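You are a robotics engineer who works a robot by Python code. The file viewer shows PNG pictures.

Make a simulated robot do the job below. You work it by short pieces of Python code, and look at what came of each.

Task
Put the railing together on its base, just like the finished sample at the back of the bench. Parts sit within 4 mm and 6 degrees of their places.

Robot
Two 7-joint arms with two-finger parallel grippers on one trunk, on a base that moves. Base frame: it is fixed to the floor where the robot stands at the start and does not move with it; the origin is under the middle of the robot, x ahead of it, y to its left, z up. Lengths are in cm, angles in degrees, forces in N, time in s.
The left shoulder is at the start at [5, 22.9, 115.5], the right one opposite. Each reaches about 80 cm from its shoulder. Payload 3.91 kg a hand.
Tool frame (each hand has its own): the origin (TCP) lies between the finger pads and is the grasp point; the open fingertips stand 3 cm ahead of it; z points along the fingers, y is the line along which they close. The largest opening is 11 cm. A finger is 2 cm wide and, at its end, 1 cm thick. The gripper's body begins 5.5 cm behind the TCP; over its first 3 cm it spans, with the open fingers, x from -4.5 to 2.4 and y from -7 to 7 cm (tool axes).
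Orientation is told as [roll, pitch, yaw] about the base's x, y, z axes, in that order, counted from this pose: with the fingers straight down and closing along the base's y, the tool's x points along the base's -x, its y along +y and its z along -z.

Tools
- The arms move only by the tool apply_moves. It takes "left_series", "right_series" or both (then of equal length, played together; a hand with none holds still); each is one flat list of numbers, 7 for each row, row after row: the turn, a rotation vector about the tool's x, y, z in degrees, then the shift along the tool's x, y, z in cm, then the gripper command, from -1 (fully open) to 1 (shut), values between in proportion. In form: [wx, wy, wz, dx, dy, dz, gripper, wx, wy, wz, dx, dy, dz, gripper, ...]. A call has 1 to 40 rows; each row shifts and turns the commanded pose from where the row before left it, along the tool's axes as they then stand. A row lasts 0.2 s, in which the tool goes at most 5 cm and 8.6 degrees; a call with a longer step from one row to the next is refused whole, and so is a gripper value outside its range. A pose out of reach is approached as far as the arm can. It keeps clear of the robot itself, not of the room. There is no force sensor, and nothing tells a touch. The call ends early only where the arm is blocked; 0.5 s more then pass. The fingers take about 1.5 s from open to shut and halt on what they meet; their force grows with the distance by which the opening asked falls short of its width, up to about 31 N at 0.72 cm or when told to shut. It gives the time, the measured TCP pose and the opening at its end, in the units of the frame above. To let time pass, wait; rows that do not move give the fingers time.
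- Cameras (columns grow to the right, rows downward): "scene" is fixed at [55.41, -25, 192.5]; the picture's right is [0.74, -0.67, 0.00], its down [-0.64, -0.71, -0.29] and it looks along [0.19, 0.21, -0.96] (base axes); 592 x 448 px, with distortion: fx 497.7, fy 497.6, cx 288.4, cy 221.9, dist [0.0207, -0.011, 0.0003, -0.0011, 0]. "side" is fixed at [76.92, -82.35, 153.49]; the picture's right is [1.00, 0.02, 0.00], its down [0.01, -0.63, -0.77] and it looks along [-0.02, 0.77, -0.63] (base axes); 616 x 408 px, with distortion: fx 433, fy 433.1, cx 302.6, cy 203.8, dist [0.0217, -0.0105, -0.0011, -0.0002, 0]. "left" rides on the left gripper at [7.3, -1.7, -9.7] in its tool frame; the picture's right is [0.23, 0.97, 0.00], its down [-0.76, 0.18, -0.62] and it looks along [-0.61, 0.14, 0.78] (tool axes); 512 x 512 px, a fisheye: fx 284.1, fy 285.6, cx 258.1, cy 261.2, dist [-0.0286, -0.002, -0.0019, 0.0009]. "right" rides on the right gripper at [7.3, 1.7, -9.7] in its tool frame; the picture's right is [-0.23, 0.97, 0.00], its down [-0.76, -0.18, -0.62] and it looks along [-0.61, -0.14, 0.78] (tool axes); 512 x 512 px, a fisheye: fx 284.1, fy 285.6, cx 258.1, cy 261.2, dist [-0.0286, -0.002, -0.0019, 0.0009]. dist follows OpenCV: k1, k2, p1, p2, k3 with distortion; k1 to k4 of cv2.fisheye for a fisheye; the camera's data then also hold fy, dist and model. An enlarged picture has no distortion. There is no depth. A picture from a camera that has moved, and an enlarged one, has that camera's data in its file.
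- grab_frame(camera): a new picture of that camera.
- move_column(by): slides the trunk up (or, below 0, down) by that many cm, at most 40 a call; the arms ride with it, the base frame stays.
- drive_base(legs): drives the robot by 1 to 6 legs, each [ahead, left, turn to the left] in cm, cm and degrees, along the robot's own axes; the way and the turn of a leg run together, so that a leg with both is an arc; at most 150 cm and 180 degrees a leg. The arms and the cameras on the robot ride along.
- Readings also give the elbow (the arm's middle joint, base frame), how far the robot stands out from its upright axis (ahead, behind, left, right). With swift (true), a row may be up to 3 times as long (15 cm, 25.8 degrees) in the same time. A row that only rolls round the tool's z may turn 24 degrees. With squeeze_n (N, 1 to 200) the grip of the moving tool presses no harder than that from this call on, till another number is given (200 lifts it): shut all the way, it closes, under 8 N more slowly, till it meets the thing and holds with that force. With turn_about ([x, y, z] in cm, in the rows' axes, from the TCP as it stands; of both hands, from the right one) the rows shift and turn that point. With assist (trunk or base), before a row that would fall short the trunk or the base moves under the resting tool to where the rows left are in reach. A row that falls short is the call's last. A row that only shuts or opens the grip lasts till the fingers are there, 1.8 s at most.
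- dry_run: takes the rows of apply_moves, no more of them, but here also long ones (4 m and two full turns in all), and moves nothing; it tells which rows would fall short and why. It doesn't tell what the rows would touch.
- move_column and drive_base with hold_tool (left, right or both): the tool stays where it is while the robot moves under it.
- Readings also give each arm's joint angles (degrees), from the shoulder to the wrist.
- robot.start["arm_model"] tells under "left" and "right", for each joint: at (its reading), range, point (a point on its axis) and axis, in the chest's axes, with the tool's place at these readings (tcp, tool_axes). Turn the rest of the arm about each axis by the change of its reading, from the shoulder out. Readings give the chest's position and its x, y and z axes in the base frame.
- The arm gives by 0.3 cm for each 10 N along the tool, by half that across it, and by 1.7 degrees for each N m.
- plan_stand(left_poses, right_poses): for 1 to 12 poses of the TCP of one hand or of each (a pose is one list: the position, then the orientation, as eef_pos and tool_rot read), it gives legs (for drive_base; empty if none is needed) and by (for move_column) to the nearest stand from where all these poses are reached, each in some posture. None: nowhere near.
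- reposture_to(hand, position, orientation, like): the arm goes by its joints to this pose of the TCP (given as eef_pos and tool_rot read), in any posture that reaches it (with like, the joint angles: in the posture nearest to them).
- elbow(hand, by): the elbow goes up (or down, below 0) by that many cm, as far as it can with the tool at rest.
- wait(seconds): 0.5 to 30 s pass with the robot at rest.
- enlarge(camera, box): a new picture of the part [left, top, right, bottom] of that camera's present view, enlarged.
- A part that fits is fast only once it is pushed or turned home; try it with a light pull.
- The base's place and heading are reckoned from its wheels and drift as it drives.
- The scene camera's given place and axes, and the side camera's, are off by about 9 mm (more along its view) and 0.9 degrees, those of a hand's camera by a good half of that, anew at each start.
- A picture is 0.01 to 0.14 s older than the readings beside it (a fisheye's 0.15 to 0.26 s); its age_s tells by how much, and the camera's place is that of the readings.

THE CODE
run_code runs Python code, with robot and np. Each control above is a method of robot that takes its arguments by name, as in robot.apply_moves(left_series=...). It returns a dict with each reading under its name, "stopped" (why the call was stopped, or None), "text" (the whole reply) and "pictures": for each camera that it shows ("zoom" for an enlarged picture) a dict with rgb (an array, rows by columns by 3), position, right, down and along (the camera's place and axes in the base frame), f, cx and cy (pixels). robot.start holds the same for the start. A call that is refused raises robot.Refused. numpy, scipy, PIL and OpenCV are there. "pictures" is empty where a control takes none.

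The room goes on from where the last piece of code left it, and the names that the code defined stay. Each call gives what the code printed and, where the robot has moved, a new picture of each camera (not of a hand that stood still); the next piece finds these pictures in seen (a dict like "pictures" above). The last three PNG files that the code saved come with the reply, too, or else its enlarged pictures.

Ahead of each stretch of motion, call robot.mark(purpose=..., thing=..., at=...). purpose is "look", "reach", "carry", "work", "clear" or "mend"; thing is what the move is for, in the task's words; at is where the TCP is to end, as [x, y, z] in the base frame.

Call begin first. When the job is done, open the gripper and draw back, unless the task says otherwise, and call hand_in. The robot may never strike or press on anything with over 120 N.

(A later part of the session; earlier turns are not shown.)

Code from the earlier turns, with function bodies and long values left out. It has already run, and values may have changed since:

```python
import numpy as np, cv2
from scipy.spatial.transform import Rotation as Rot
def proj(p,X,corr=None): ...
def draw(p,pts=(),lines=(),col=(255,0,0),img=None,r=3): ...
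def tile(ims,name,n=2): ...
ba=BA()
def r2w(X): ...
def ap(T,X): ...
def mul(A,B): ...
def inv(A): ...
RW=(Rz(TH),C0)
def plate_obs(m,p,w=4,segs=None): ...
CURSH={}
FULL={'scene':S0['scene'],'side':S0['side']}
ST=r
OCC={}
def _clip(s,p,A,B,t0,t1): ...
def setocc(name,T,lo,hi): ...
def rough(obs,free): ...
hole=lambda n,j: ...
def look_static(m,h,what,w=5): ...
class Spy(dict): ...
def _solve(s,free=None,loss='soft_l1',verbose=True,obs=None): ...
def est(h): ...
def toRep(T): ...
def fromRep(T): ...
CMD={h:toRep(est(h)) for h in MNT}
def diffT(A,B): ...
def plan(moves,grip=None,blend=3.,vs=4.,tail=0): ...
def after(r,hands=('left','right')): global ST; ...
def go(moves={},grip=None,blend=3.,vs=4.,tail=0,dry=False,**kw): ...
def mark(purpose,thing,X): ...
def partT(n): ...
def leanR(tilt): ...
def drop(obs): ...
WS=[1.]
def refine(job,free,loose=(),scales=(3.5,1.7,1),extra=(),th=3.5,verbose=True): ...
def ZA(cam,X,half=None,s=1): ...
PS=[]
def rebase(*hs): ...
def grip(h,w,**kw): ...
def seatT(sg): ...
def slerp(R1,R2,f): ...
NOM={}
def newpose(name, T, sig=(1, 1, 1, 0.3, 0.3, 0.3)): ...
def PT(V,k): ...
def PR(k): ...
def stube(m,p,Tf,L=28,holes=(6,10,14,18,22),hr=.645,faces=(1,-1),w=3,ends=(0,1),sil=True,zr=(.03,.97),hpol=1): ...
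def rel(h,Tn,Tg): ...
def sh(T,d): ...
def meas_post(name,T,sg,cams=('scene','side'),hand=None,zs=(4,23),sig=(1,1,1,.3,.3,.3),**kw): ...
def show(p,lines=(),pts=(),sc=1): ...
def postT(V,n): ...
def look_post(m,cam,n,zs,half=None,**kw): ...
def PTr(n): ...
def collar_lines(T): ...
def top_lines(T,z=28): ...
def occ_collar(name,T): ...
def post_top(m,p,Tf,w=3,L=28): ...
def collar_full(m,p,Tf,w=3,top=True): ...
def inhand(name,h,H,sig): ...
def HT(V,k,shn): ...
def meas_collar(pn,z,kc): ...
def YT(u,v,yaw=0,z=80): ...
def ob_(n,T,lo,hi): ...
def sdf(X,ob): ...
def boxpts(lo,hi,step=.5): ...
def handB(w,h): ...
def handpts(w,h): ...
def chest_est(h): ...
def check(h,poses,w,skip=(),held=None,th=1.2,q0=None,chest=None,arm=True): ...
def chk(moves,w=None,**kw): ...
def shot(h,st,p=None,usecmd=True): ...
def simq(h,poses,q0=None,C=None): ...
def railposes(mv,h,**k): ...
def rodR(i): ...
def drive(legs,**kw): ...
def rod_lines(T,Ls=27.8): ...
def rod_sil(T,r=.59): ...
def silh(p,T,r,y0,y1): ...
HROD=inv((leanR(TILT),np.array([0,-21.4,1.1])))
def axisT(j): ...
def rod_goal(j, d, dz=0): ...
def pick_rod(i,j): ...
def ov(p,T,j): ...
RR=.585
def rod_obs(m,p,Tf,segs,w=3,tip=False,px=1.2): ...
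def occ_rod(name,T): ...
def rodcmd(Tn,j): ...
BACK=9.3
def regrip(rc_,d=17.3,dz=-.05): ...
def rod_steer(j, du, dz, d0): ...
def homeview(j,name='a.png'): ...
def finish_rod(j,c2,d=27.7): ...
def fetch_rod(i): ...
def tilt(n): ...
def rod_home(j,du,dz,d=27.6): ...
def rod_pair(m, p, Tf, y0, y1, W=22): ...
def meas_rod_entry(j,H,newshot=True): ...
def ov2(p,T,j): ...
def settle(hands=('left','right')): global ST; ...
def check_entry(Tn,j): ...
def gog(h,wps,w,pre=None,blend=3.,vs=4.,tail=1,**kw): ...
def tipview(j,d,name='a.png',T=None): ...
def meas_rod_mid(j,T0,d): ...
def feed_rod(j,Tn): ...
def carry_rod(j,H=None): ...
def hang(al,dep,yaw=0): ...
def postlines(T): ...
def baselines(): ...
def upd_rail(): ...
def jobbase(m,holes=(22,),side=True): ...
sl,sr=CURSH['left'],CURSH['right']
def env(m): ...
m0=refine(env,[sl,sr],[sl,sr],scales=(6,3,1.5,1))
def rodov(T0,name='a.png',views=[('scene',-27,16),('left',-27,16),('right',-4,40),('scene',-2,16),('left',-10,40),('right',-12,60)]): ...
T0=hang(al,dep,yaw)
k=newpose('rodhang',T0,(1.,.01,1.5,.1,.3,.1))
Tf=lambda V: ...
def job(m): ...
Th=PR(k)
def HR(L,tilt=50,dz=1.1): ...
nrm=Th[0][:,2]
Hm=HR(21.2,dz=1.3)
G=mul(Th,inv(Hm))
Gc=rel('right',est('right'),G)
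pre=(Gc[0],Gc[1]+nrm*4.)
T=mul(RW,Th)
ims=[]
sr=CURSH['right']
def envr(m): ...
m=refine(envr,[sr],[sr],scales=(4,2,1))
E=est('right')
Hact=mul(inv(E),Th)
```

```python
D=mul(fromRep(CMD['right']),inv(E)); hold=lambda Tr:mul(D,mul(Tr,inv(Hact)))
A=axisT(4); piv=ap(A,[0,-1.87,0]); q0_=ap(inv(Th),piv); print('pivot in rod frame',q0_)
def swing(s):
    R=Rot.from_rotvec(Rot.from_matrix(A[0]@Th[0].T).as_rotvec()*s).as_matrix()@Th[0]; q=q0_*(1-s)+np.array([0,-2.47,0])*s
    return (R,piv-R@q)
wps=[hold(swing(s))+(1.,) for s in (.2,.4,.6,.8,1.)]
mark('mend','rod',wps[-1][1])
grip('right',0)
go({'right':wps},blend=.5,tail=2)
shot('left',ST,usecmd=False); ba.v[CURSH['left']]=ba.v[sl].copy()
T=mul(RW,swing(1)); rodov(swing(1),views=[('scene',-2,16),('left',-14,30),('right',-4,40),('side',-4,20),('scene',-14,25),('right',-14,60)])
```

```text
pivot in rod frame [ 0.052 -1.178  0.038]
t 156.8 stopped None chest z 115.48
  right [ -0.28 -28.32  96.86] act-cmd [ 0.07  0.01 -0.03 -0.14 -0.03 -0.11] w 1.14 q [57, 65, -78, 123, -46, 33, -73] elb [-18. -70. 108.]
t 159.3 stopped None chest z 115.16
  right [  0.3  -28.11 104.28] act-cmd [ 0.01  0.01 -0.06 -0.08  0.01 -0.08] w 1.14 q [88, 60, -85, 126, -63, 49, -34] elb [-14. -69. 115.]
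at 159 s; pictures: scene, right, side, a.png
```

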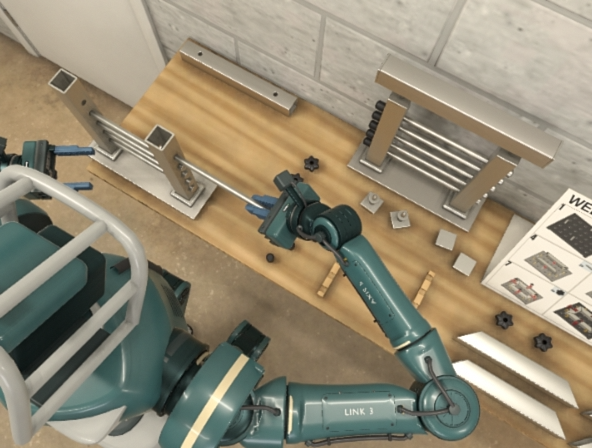

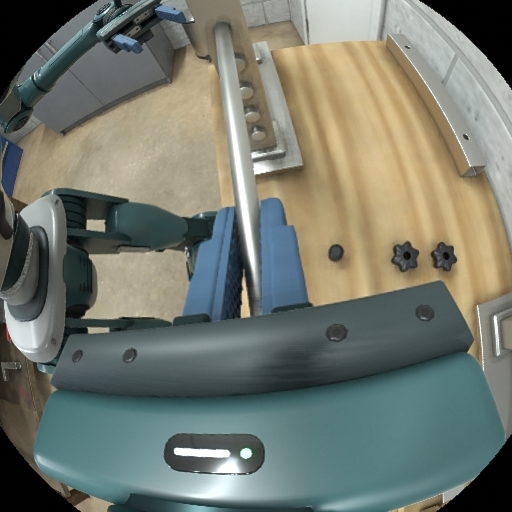

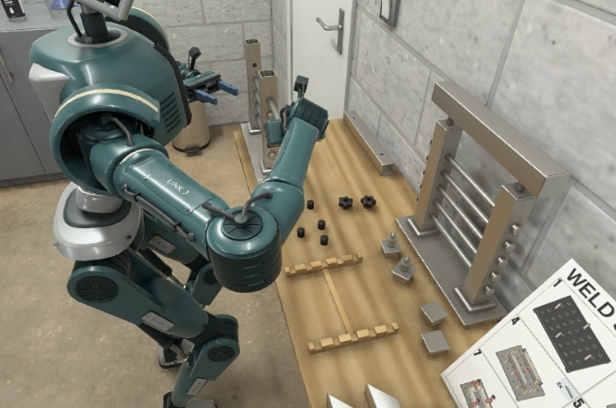

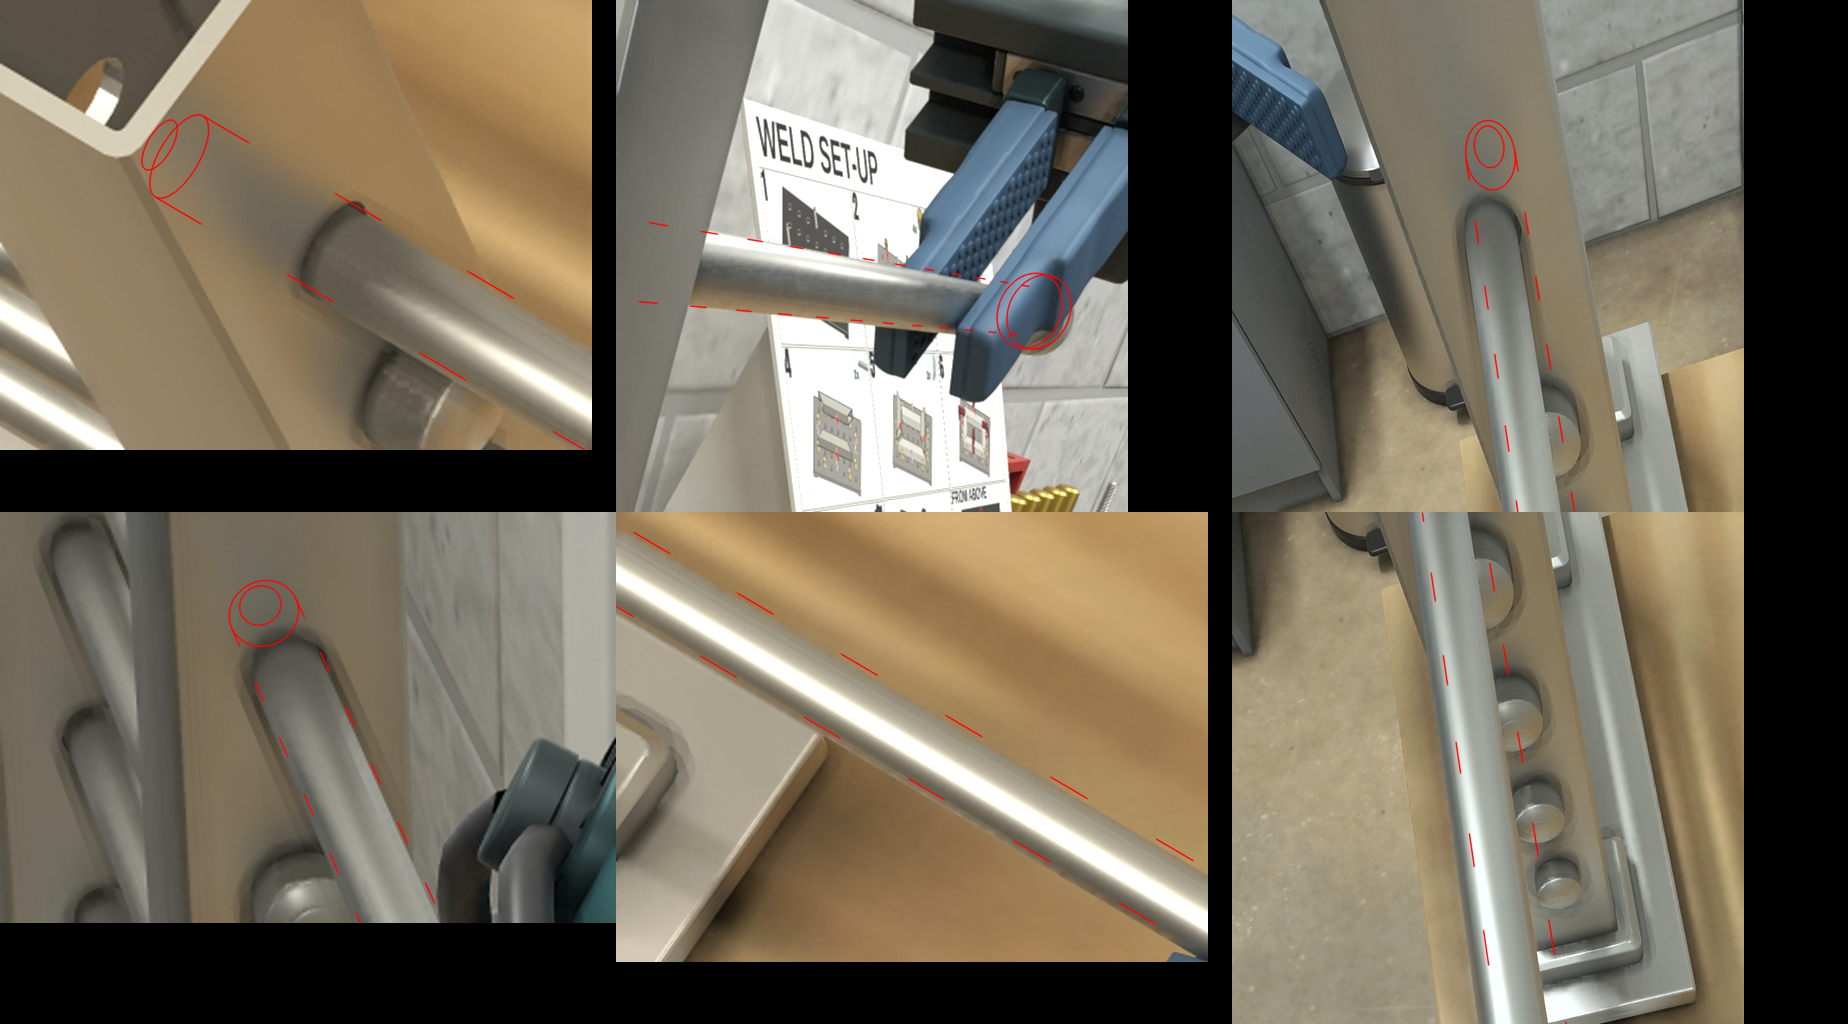

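```python
rc_=lambda d,dz=0: hold(rod_goal(4,d,dz))
def basecheck(show=False):
    import io,contextlib
    b0=ba.v['base'].copy()
    with contextlib.redirect_stdout(io.StringIO()):
        m=refine(lambda m:jobbase(m,side=False),['base'],scales=(5,2,1))
    drop(m.new); d=ba.v['base']-b0; ba.v['base']=b0; print('base moved',d.round(2),'n',len(m.new))
    if show: tile([m.img(p) for p in PS],'c.png',2)
    return d
mark('work','rod',rc_(17.3)[1])
go({'right':[rc_(3.4)+(.5,),rc_(5.0)+(.4,)]},blend=.1,tail=2)
basecheck()
shot('left',ST,usecmd=False); ba.v[CURSH['left']]=ba.v[sl].copy()
rodov(rod_goal(4,5.),views=[('scene',-1,16),('left',-1,30),('side',-2,20)])
```

```text
t 161.1 stopped None chest z 115.16
  right [  0.29 -25.71 104.3 ] act-cmd [ 0.03  0.01 -0.04 -0.08  0.   -0.08] w 1.14 q [88, 56, -86, 126, -67, 47, -29] elb [-12. -68. 115.]
base moved [ 0.   -0.01  0.02] n 18
at 161 s; pictures: scene, right, side, a.png
```

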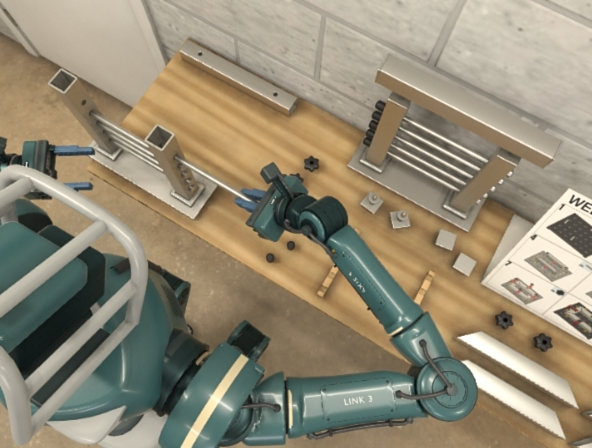

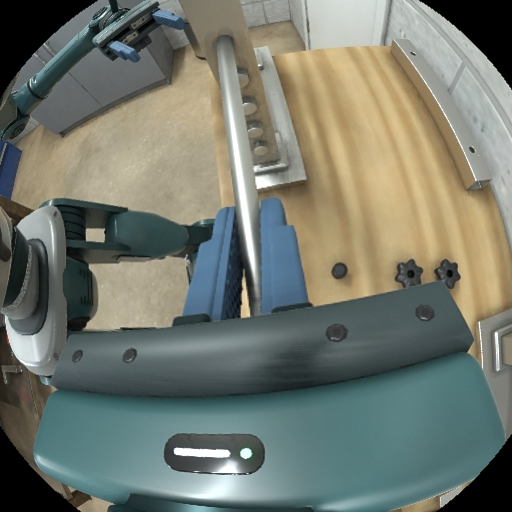

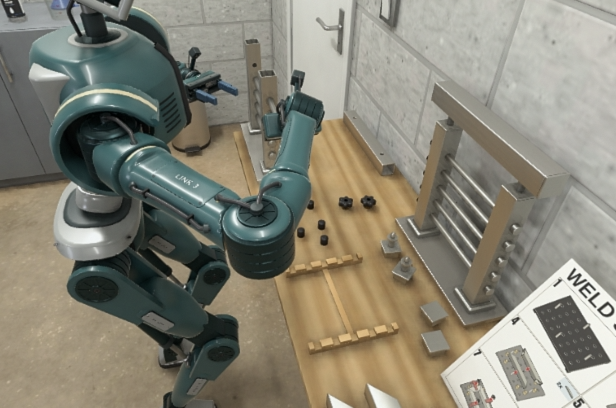

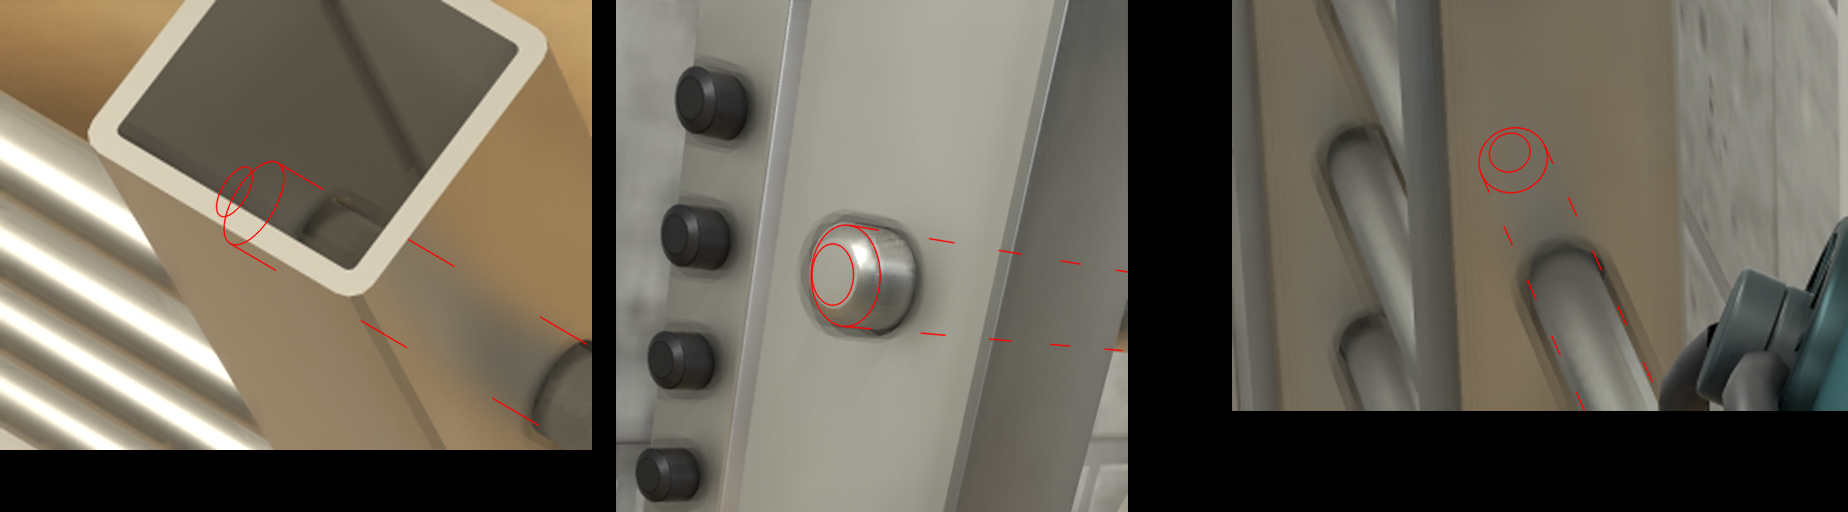

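```python
go({'right':[rc_(7.)+(1.,)]},blend=.1)
assert np.abs(basecheck()[:2]).max()<.15
go({'right':[rc_(17.3)+(2.,)]},blend=.1,tail=1)
assert np.abs(basecheck()[:2]).max()<.15
shot('left',ST,usecmd=False); ba.v[CURSH['left']]=ba.v[sl].copy()
rodov(rod_goal(4,17.3),views=[('scene',-1,16),('left',-1,50),('side',-2,20)])
```

```text
t 162.2 stopped None chest z 115.16
  right [  0.26 -23.69 104.29] act-cmd [ 0.04  0.02 -0.06 -0.03  0.   -0.1 ] w 1.14 q [89, 52, -86, 125, -70, 46, -25] elb [-10. -66. 115.]
base moved [ 0.   -0.01  0.02] n 18
t 164.0 stopped None chest z 115.56
  right [  0.13 -13.38 104.3 ] act-cmd [ 0.05  0.04 -0.08 -0.08  0.01 -0.01] w 1.14 q [92, 32, -91, 118, -83, 40, -6] elb [ -3. -58. 117.]
base moved [-0.   -0.01  0.01] n 18
at 164 s; pictures: scene, right, side, a.png
```

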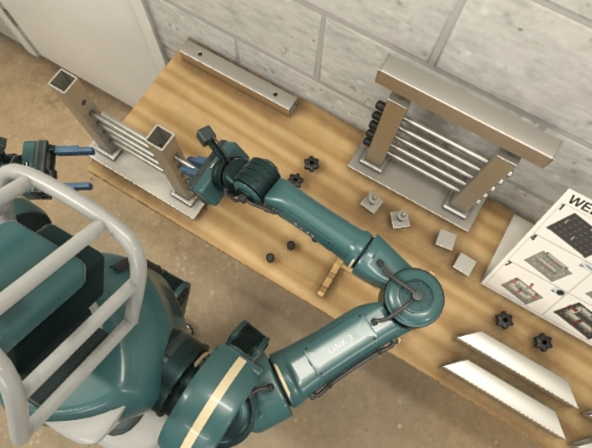

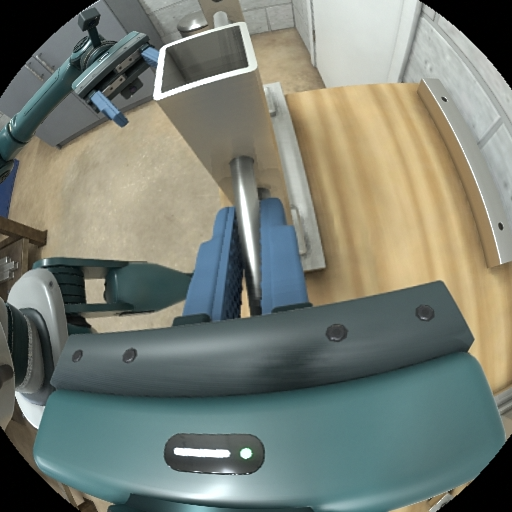

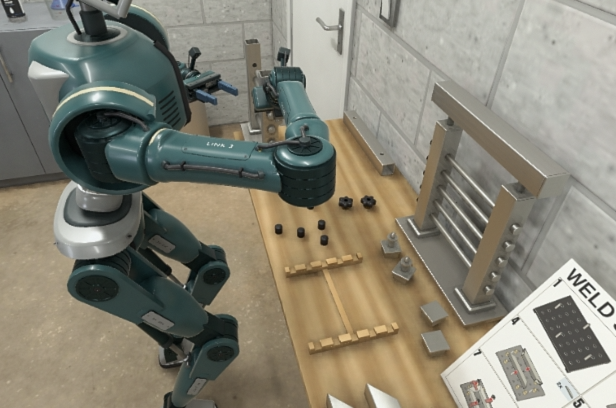

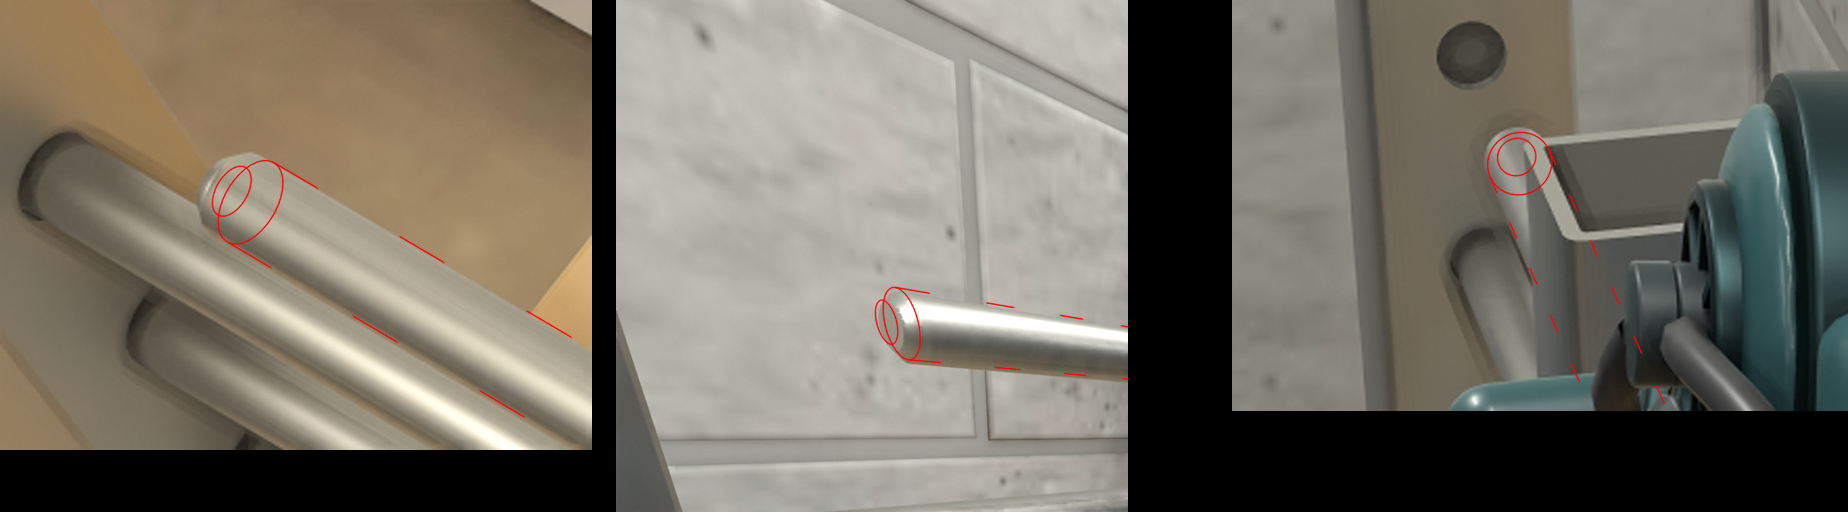

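```python
hc_=lambda d,dz=0: mul(D,mul(rod_goal(4,d,dz),inv(HROD)))
mark('work','rod',hc_(27.7-BACK)[1])
grip('right',2.7)
gog('right',[hc_(17.45-BACK,-.06)+(3.,)],0)
assert ST['right_gripper_width']>1.4
go({'right':[hc_(21.3-BACK,-.08)+(1.5,)]},tail=2); shot('left',ST,usecmd=False); ba.v[CURSH['left']]=ba.v[sl].copy()
basecheck(); Tm=meas_rod_mid(4,rod_goal(4,21.3),21.3); tipview(4,21.3,'b.png',Tm)
```

```text
t 164.7 stopped None chest z 115.56
  right [  0.13 -13.41 104.3 ] act-cmd [ 0.05  0.   -0.07 -0.04  0.   -0.02] w 2.76 q [92, 32, -91, 118, -83, 40, -7] elb [ -3. -58. 117.]
t 166.6 stopped None chest z 115.26
  right [  0.22 -21.73 104.5 ] act-cmd [ 0.05  0.03 -0.08 -0.05  0.06 -0.03] w 1.7 q [91, 48, -88, 125, -72, 44, -21] elb [ -9. -65. 116.]
t 168.0 stopped None chest z 115.26
  right [  0.17 -17.88 104.52] act-cmd [ 0.05  0.03 -0.04 -0.03  0.04 -0.06] w 1.67 q [92, 41, -89, 122, -77, 42, -14] elb [ -6. -62. 116.]
base moved [-0.   -0.01 -0.  ] n 18
cost 6.1 n 35 it 0
left [-0.267  0.239  0.305 -0.    -0.263 -0.142]
rod - axis [ 0.073  0.11  -0.119 -0.096 -0.001 -0.218] sd [0.142 0.01  0.126 0.022 0.117 0.026]
at 168 s; pictures: scene, right, side, a.png, b.png
```

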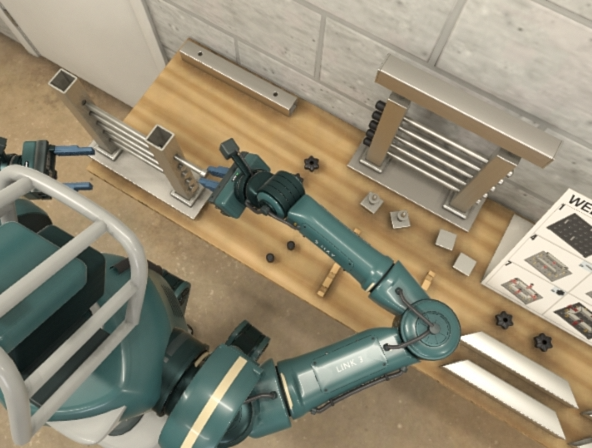

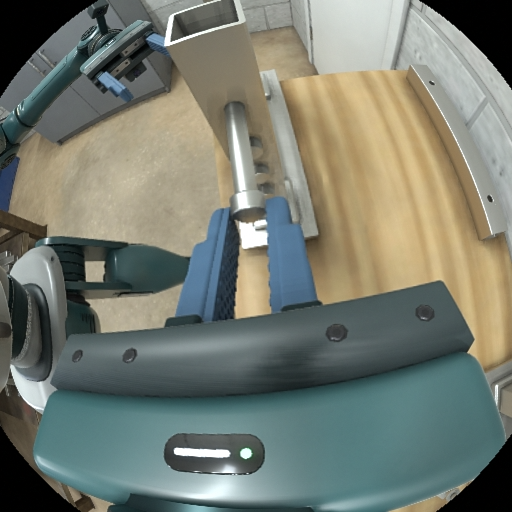

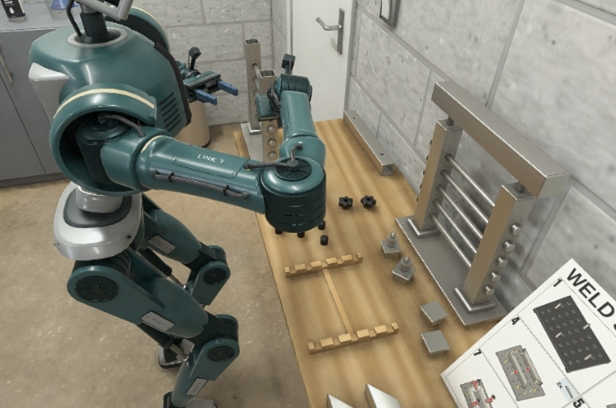

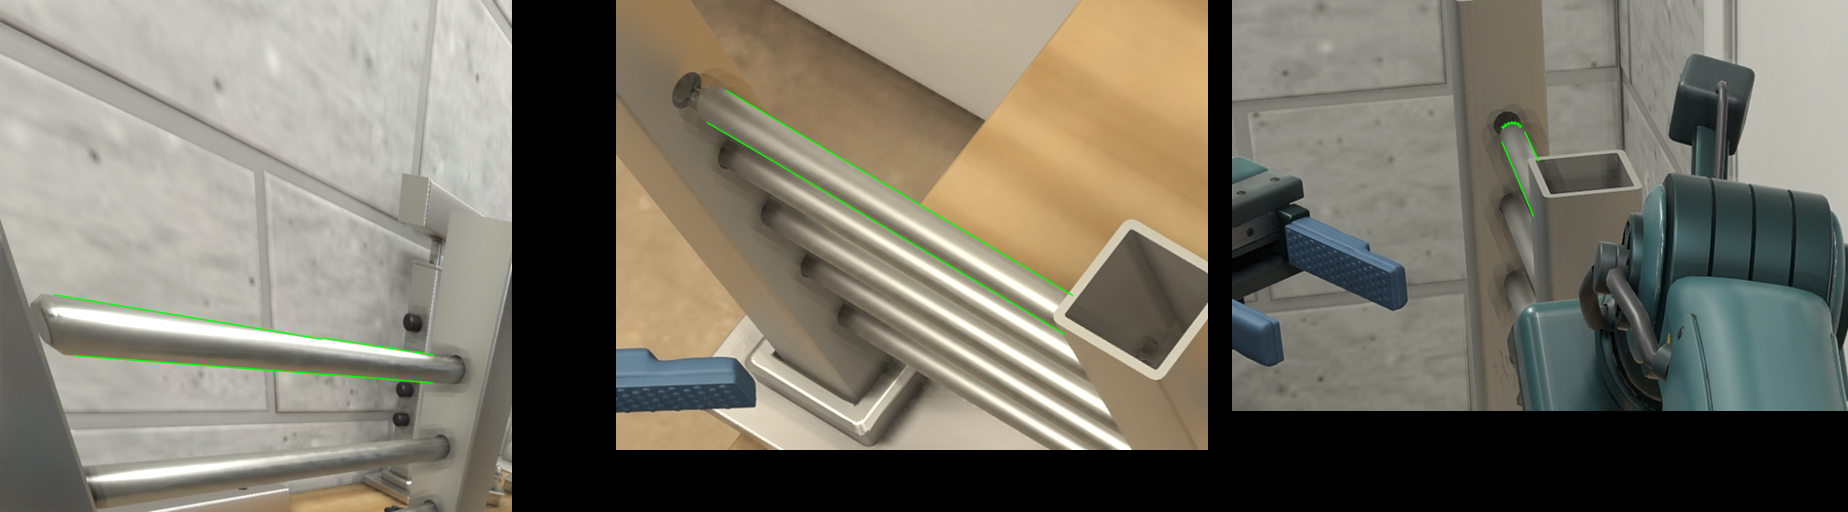

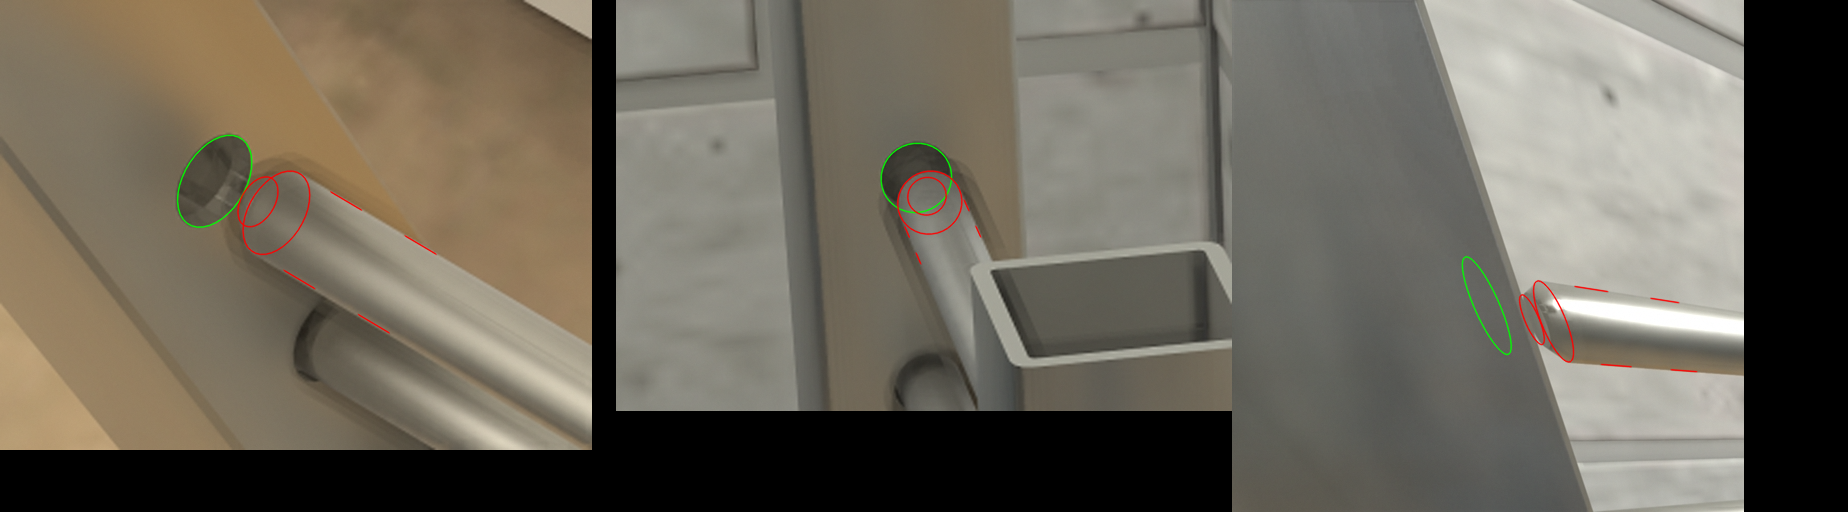

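```python
c2=rod_steer(4,-.065,.09,21.3)
go({'right':[c2(21.7)+(.25,),c2(22.9)+(.4,)]},blend=.1)
assert np.abs(basecheck()[:2]).max()<.12
go({'right':[c2(25.3)+(1.,),c2(26.5)+(.4,)]},blend=.1)
assert np.abs(basecheck()[:2]).max()<.12
go({'right':[c2(27.5)+(.6,)]},blend=.1,tail=1)
basecheck(); T=mul(RW,rod_goal(4,27.65)); shot('left',ST,usecmd=False); ba.v[CURSH['left']]=ba.v[sl].copy()
tile([ZA('right',ap(T,[0,-27.6,0]),40)['rgb'],ZA('scene',ap(T,[0,-27.6,-3]),22)['rgb'],ZA('left',ap(T,[0,-.5,-3]),90)['rgb']],'a.png',3)
```

```text
t 169.4 stopped None chest z 115.26
  right [  0.2  -16.33 104.45] act-cmd [ 0.06 -0.01 -0.06 -0.03 -0.08 -0.1 ] w 1.67 q [92, 38, -90, 121, -79, 41, -12] elb [ -5. -61. 116.]
base moved [-0.   -0.01  0.01] n 18
t 171.3 stopped None chest z 115.66
  right [  0.13 -12.68 104.48] act-cmd [ 0.05  0.04 -0.04 -0.02 -0.02 -0.11] w 1.67 q [93, 31, -91, 118, -83, 39, -6] elb [ -3. -57. 117.]
base moved [-0.   -0.01 -0.  ] n 17
t 172.3 stopped None chest z 115.66
  right [  0.09 -11.72 104.46] act-cmd [ 0.03 -0.01 -0.06 -0.03 -0.05 -0.07] w 1.67 q [93, 29, -92, 117, -84, 38, -5] elb [ -3. -56. 117.]
base moved [-0.   -0.01 -0.  ] n 17
at 172 s; pictures: scene, right, side, a.png
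```

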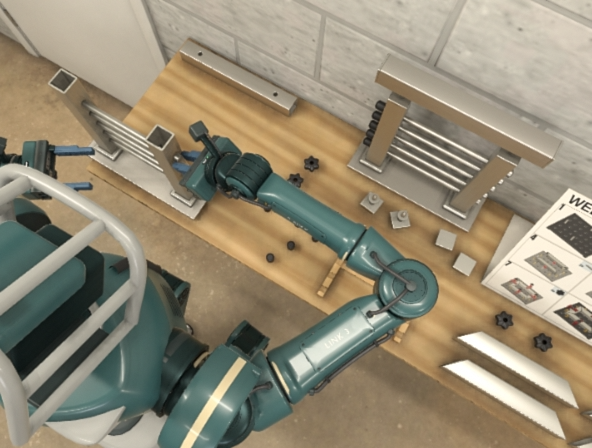

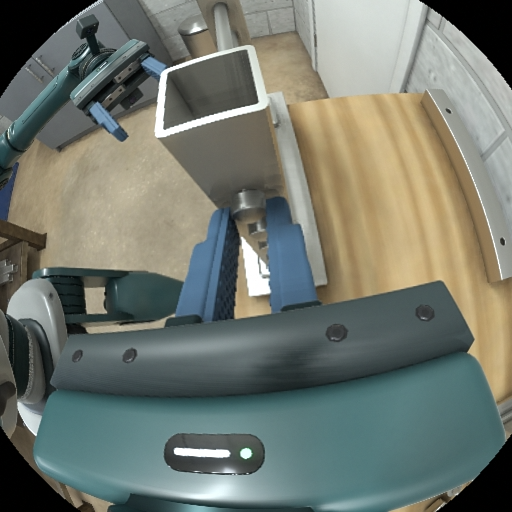

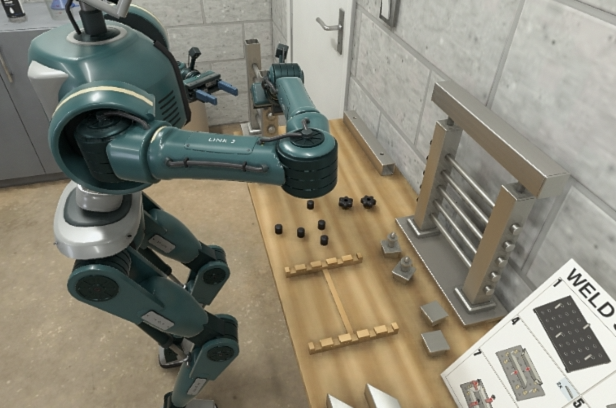

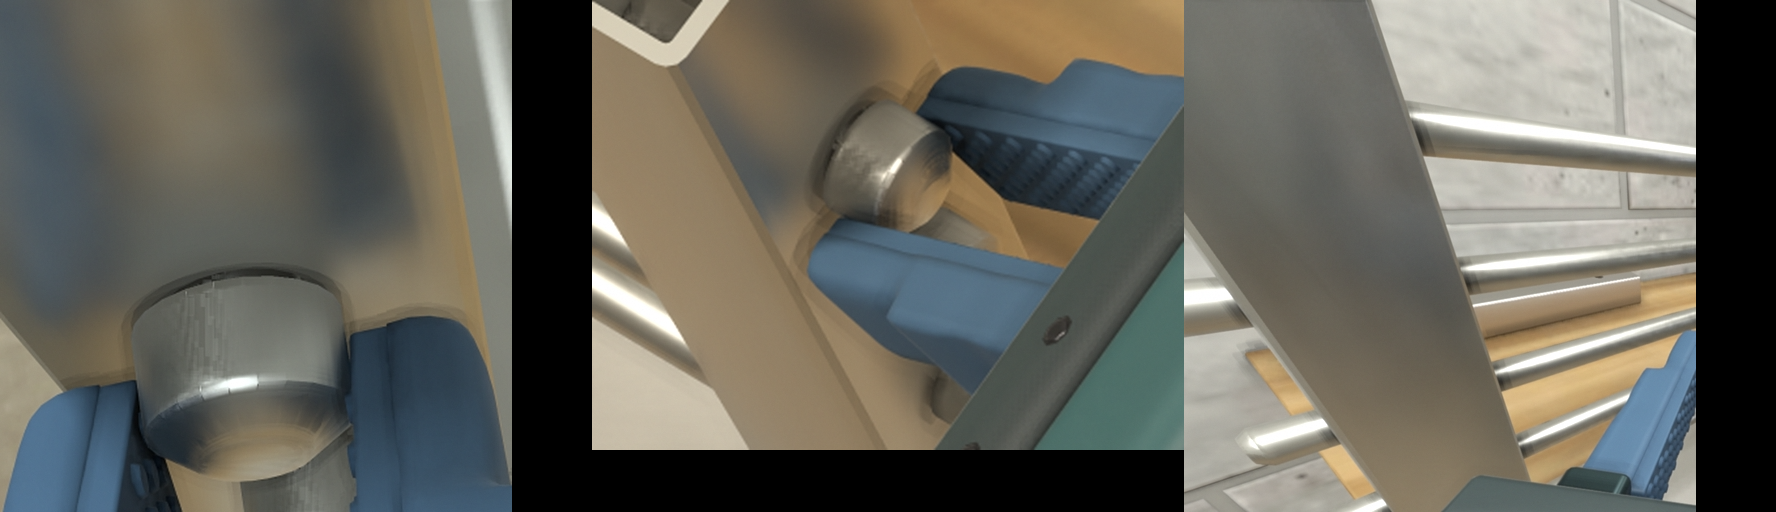

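```python
def headims(): return [robot.enlarge(camera='scene',box=BOXH)['pictures']['zoom']['rgb'],ZA('right',ap(T,[0,-27.6,0]),40)['rgb']]
c=proj(FULL['scene'],ap(T,[0,-27.8,0])); BOXH=[int(c[0])-12,int(c[1])-9,int(c[0])+12,int(c[1])+9]
i0=headims()
go({'right':[c2(27.85)+(.2,)]},tail=1); i1=headims(); basecheck()
go({'right':[c2(27.45)+(.2,)]},tail=1); i2=headims()
tile([i0[0],i1[0],i2[0],i0[1],i1[1],i2[1]],'a.png',3)
```

```text
t 173.4 stopped None chest z 115.66
  right [  0.13 -11.38 104.46] act-cmd [ 0.07 -0.01 -0.06  0.03 -0.12 -0.1 ] w 1.67 q [93, 28, -92, 117, -84, 38, -4] elb [ -3. -56. 117.]
base moved [-0.    0.14 -0.01] n 17
t 174.5 stopped None chest z 115.66
  right [  0.12 -11.7  104.44] act-cmd [ 0.05  0.06 -0.08  0.06 -0.06 -0.04] w 1.67 q [93, 29, -91, 117, -84, 38, -5] elb [ -3. -56. 117.]
at 175 s; pictures: scene, side, a.png
```

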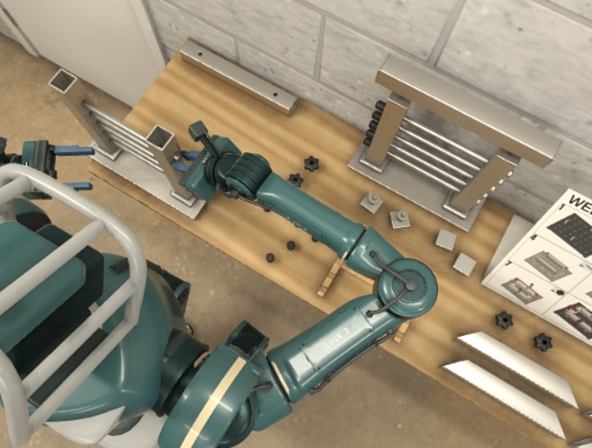

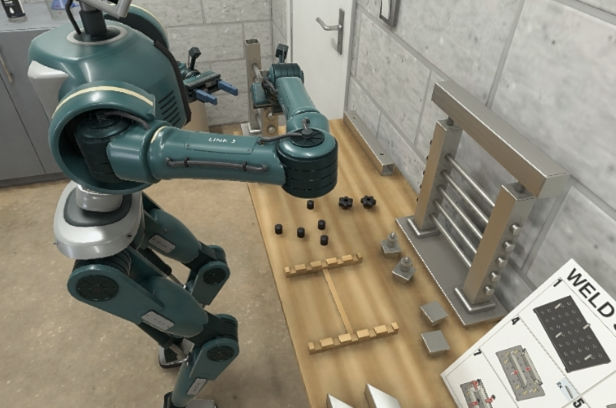

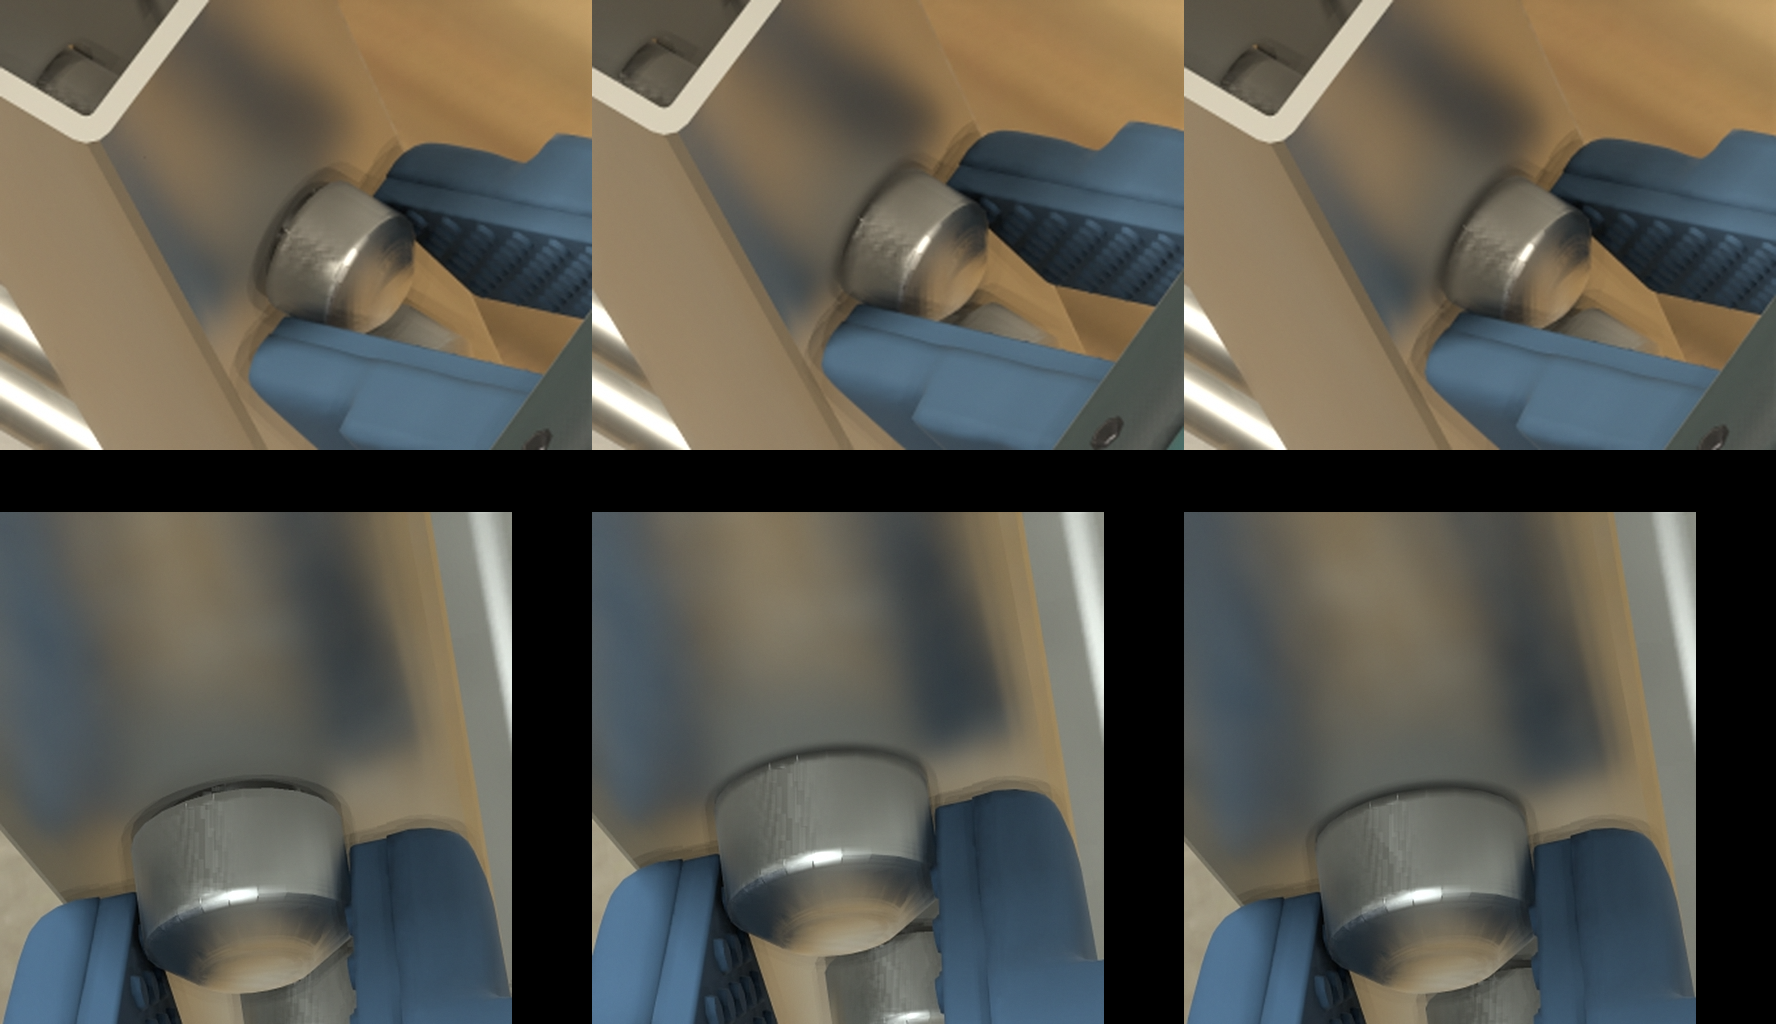

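```python
go({'right':[c2(27.1)+(.2,)]},tail=1); i3=headims(); basecheck()
tile([i0[0],i2[0],i3[0],i0[1],i2[1],i3[1]],'a.png',3)
```

```text
t 175.7 stopped None chest z 115.66
  right [  0.12 -12.07 104.44] act-cmd [ 0.05  0.04 -0.08  0.09 -0.06 -0.11] w 1.67 q [93, 29, -91, 117, -84, 38, -5] elb [ -3. -57. 117.]
base moved [-0.   -0.01 -0.01] n 17
at 176 s; pictures: scene, right, left, side, a.png
```

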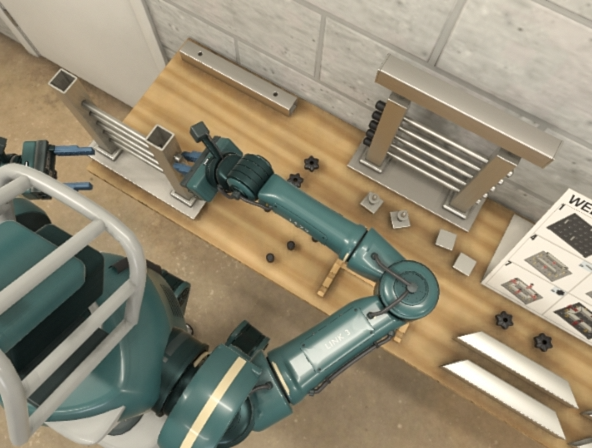

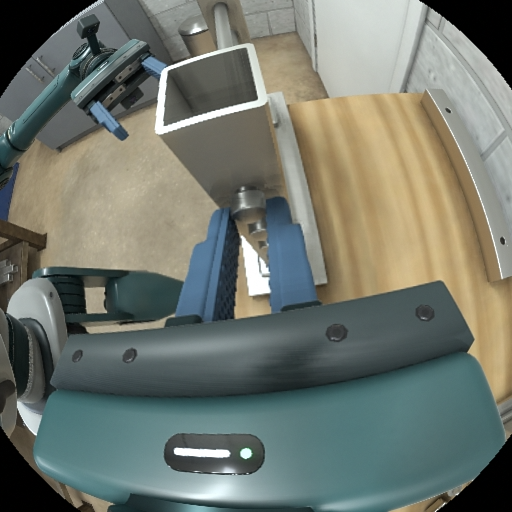

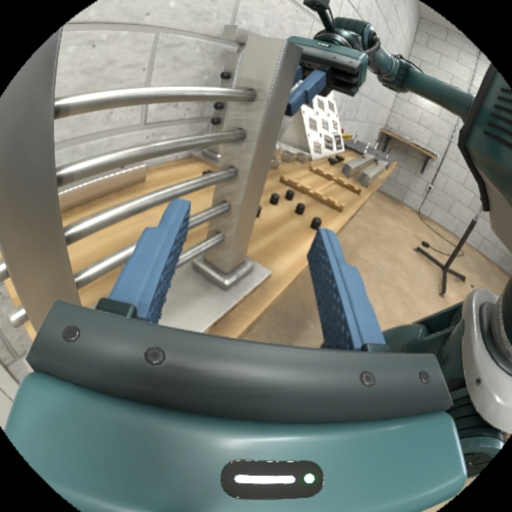

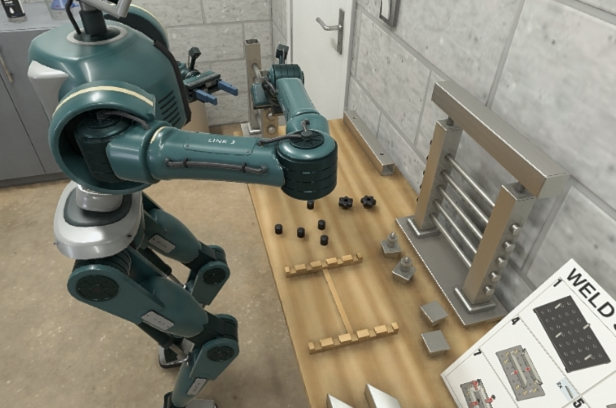

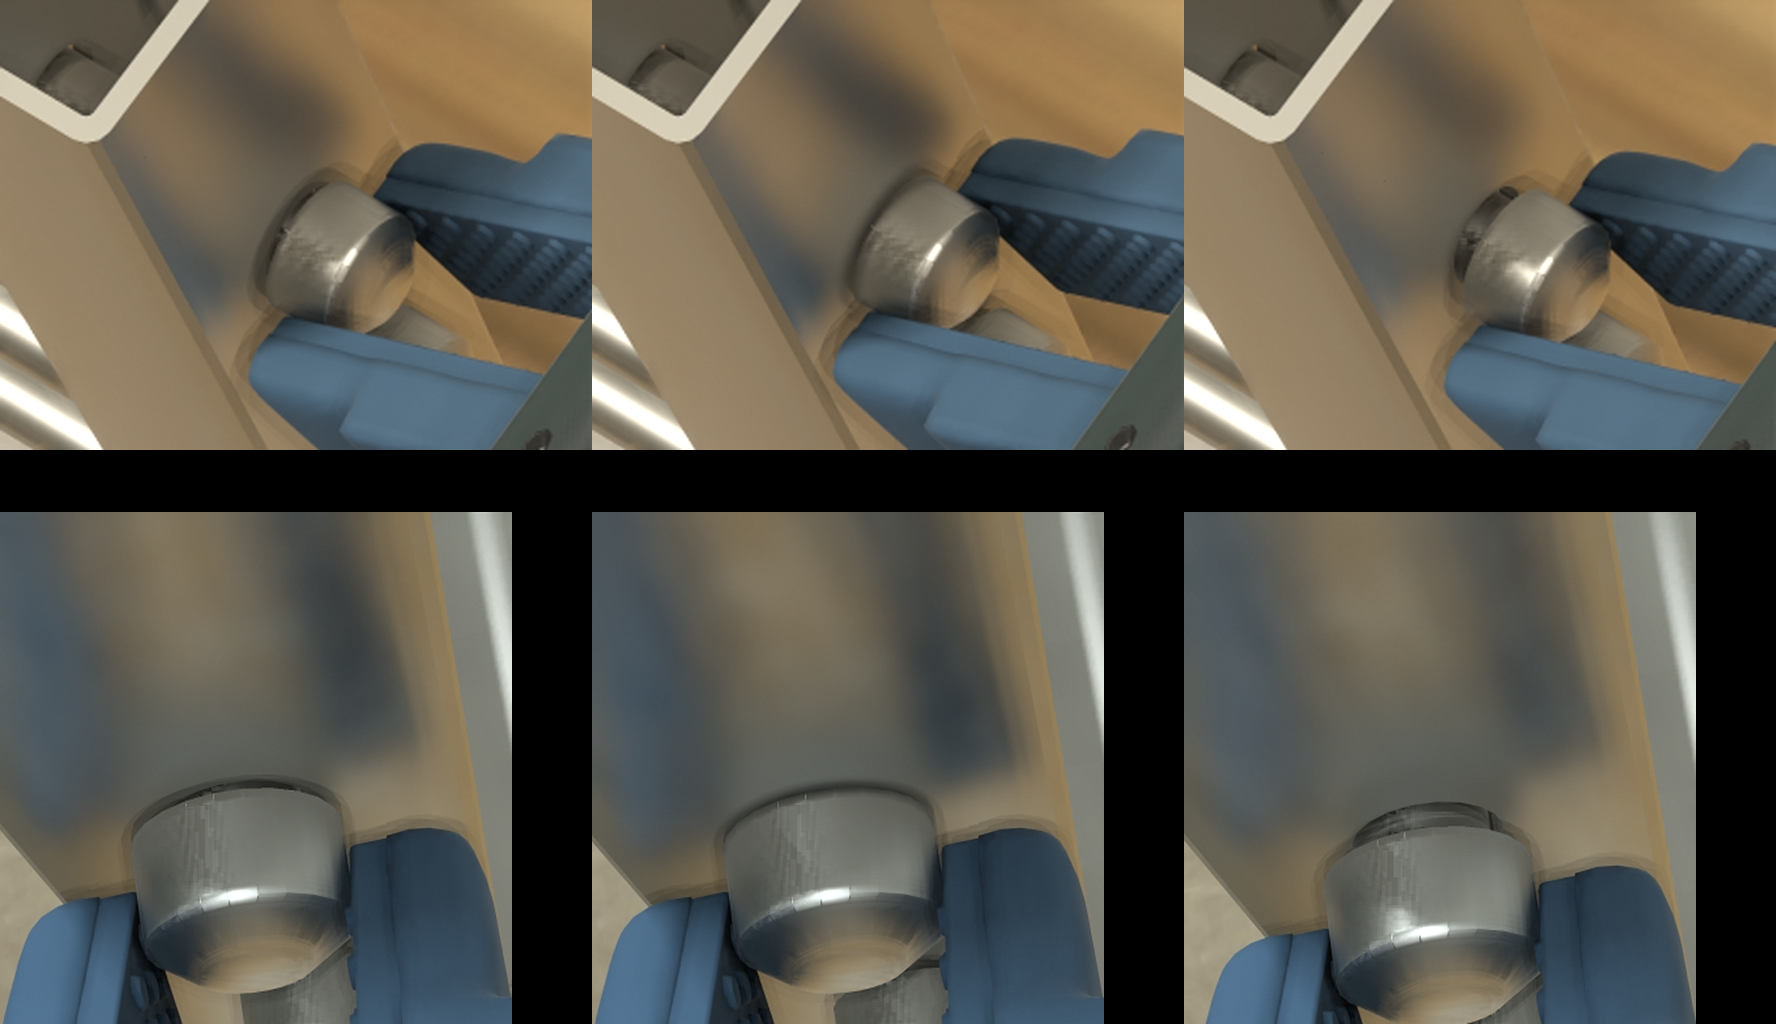

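```python
finish_rod(4,c2,27.62)
P=PTr('PR'); print(P[1])
for tl,z in [(65,90),(70,89),(75,89),(80,89)]:
    G=(P[0]@leanR(tl),np.array([P[1][0],P[1][1]-.9,z])); Gc=mul(D,G); now=fromRep(CMD['right'])
    w1=(slerp(now[0],Gc[0],.3),now[1]+[0,-4.5,-1.5]); w2=(Gc[0],Gc[1]+[0,-5.5,1.5])
    print(tl,z); chk({'right':[w1,w2,Gc+(1.5,)]},w=6.2,th=1.5,blend=2.5)
    go({'right':[w1,w2,Gc+(1.5,),(Gc[0],Gc[1]+[0,-10,0])]},dry=True)
```

```text
t 177.1 stopped None chest z 115.66
  right [  0.1  -11.56 104.45] act-cmd [ 0.04  0.04 -0.07 -0.07 -0.09 -0.11] w 2.19 q [93, 28, -91, 117, -85, 38, -4] elb [ -3. -56. 117.]
[ 0.257 -6.213 81.364]
65 90
right N 9 close: {('hang', 'hand'): (-0.52, 6), ('hang', 'fore'): (-4.41, 8), ('hangh', 'fore'): (-0.25, 8), ('PR', 'hand'): (0.72, 5)} | ik err 0.0 margin 23 q [64, 24, -94, 106, -97, 19, -21] elbow [ -5. -54. 103.]
DRY 11 every row is in reach
70 89
right N 10 close: {('hang', 'hand'): (-0.55, 7), ('hang', 'fore'): (-5.12, 9), ('hangh', 'fore'): (-2.71, 9), ('PR', 'hand'): (0.73, 6)} | ik err 0.0 margin 22 q [59, 25, -92, 103, -85, 16, -39] elbow [ -6. -54. 101.]
DRY 11 every row is in reach
75 89
right N 10 close: {('hang', 'hand'): (-0.57, 8), ('hang', 'fore'): (-5.03, 5), ('hangh', 'fore'): (-4.21, 7), ('PR', 'hand'): (0.73, 6)} | ik err 0.0 margin 22 q [51, 25, -86, 102, -74, 17, -55] elbow [ -8. -54.  98.]
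DRY 11 every row is in reach
80 89
right N 10 close: {('hang', 'hand'): (-0.57, 7), ('hang', 'fore'): (-4.55, 5), ('hangh', 'fore'): (-5.01, 5), ('PR', 'hand'): (0.73, 6)} | ik err 0.0 margin 22 q [43, 24, -78, 100, -66, 21, -69] elbow [-10. -54.  95.]
DRY 11 every row is in reach
at 177 s; pictures: scene, right, left, side
```

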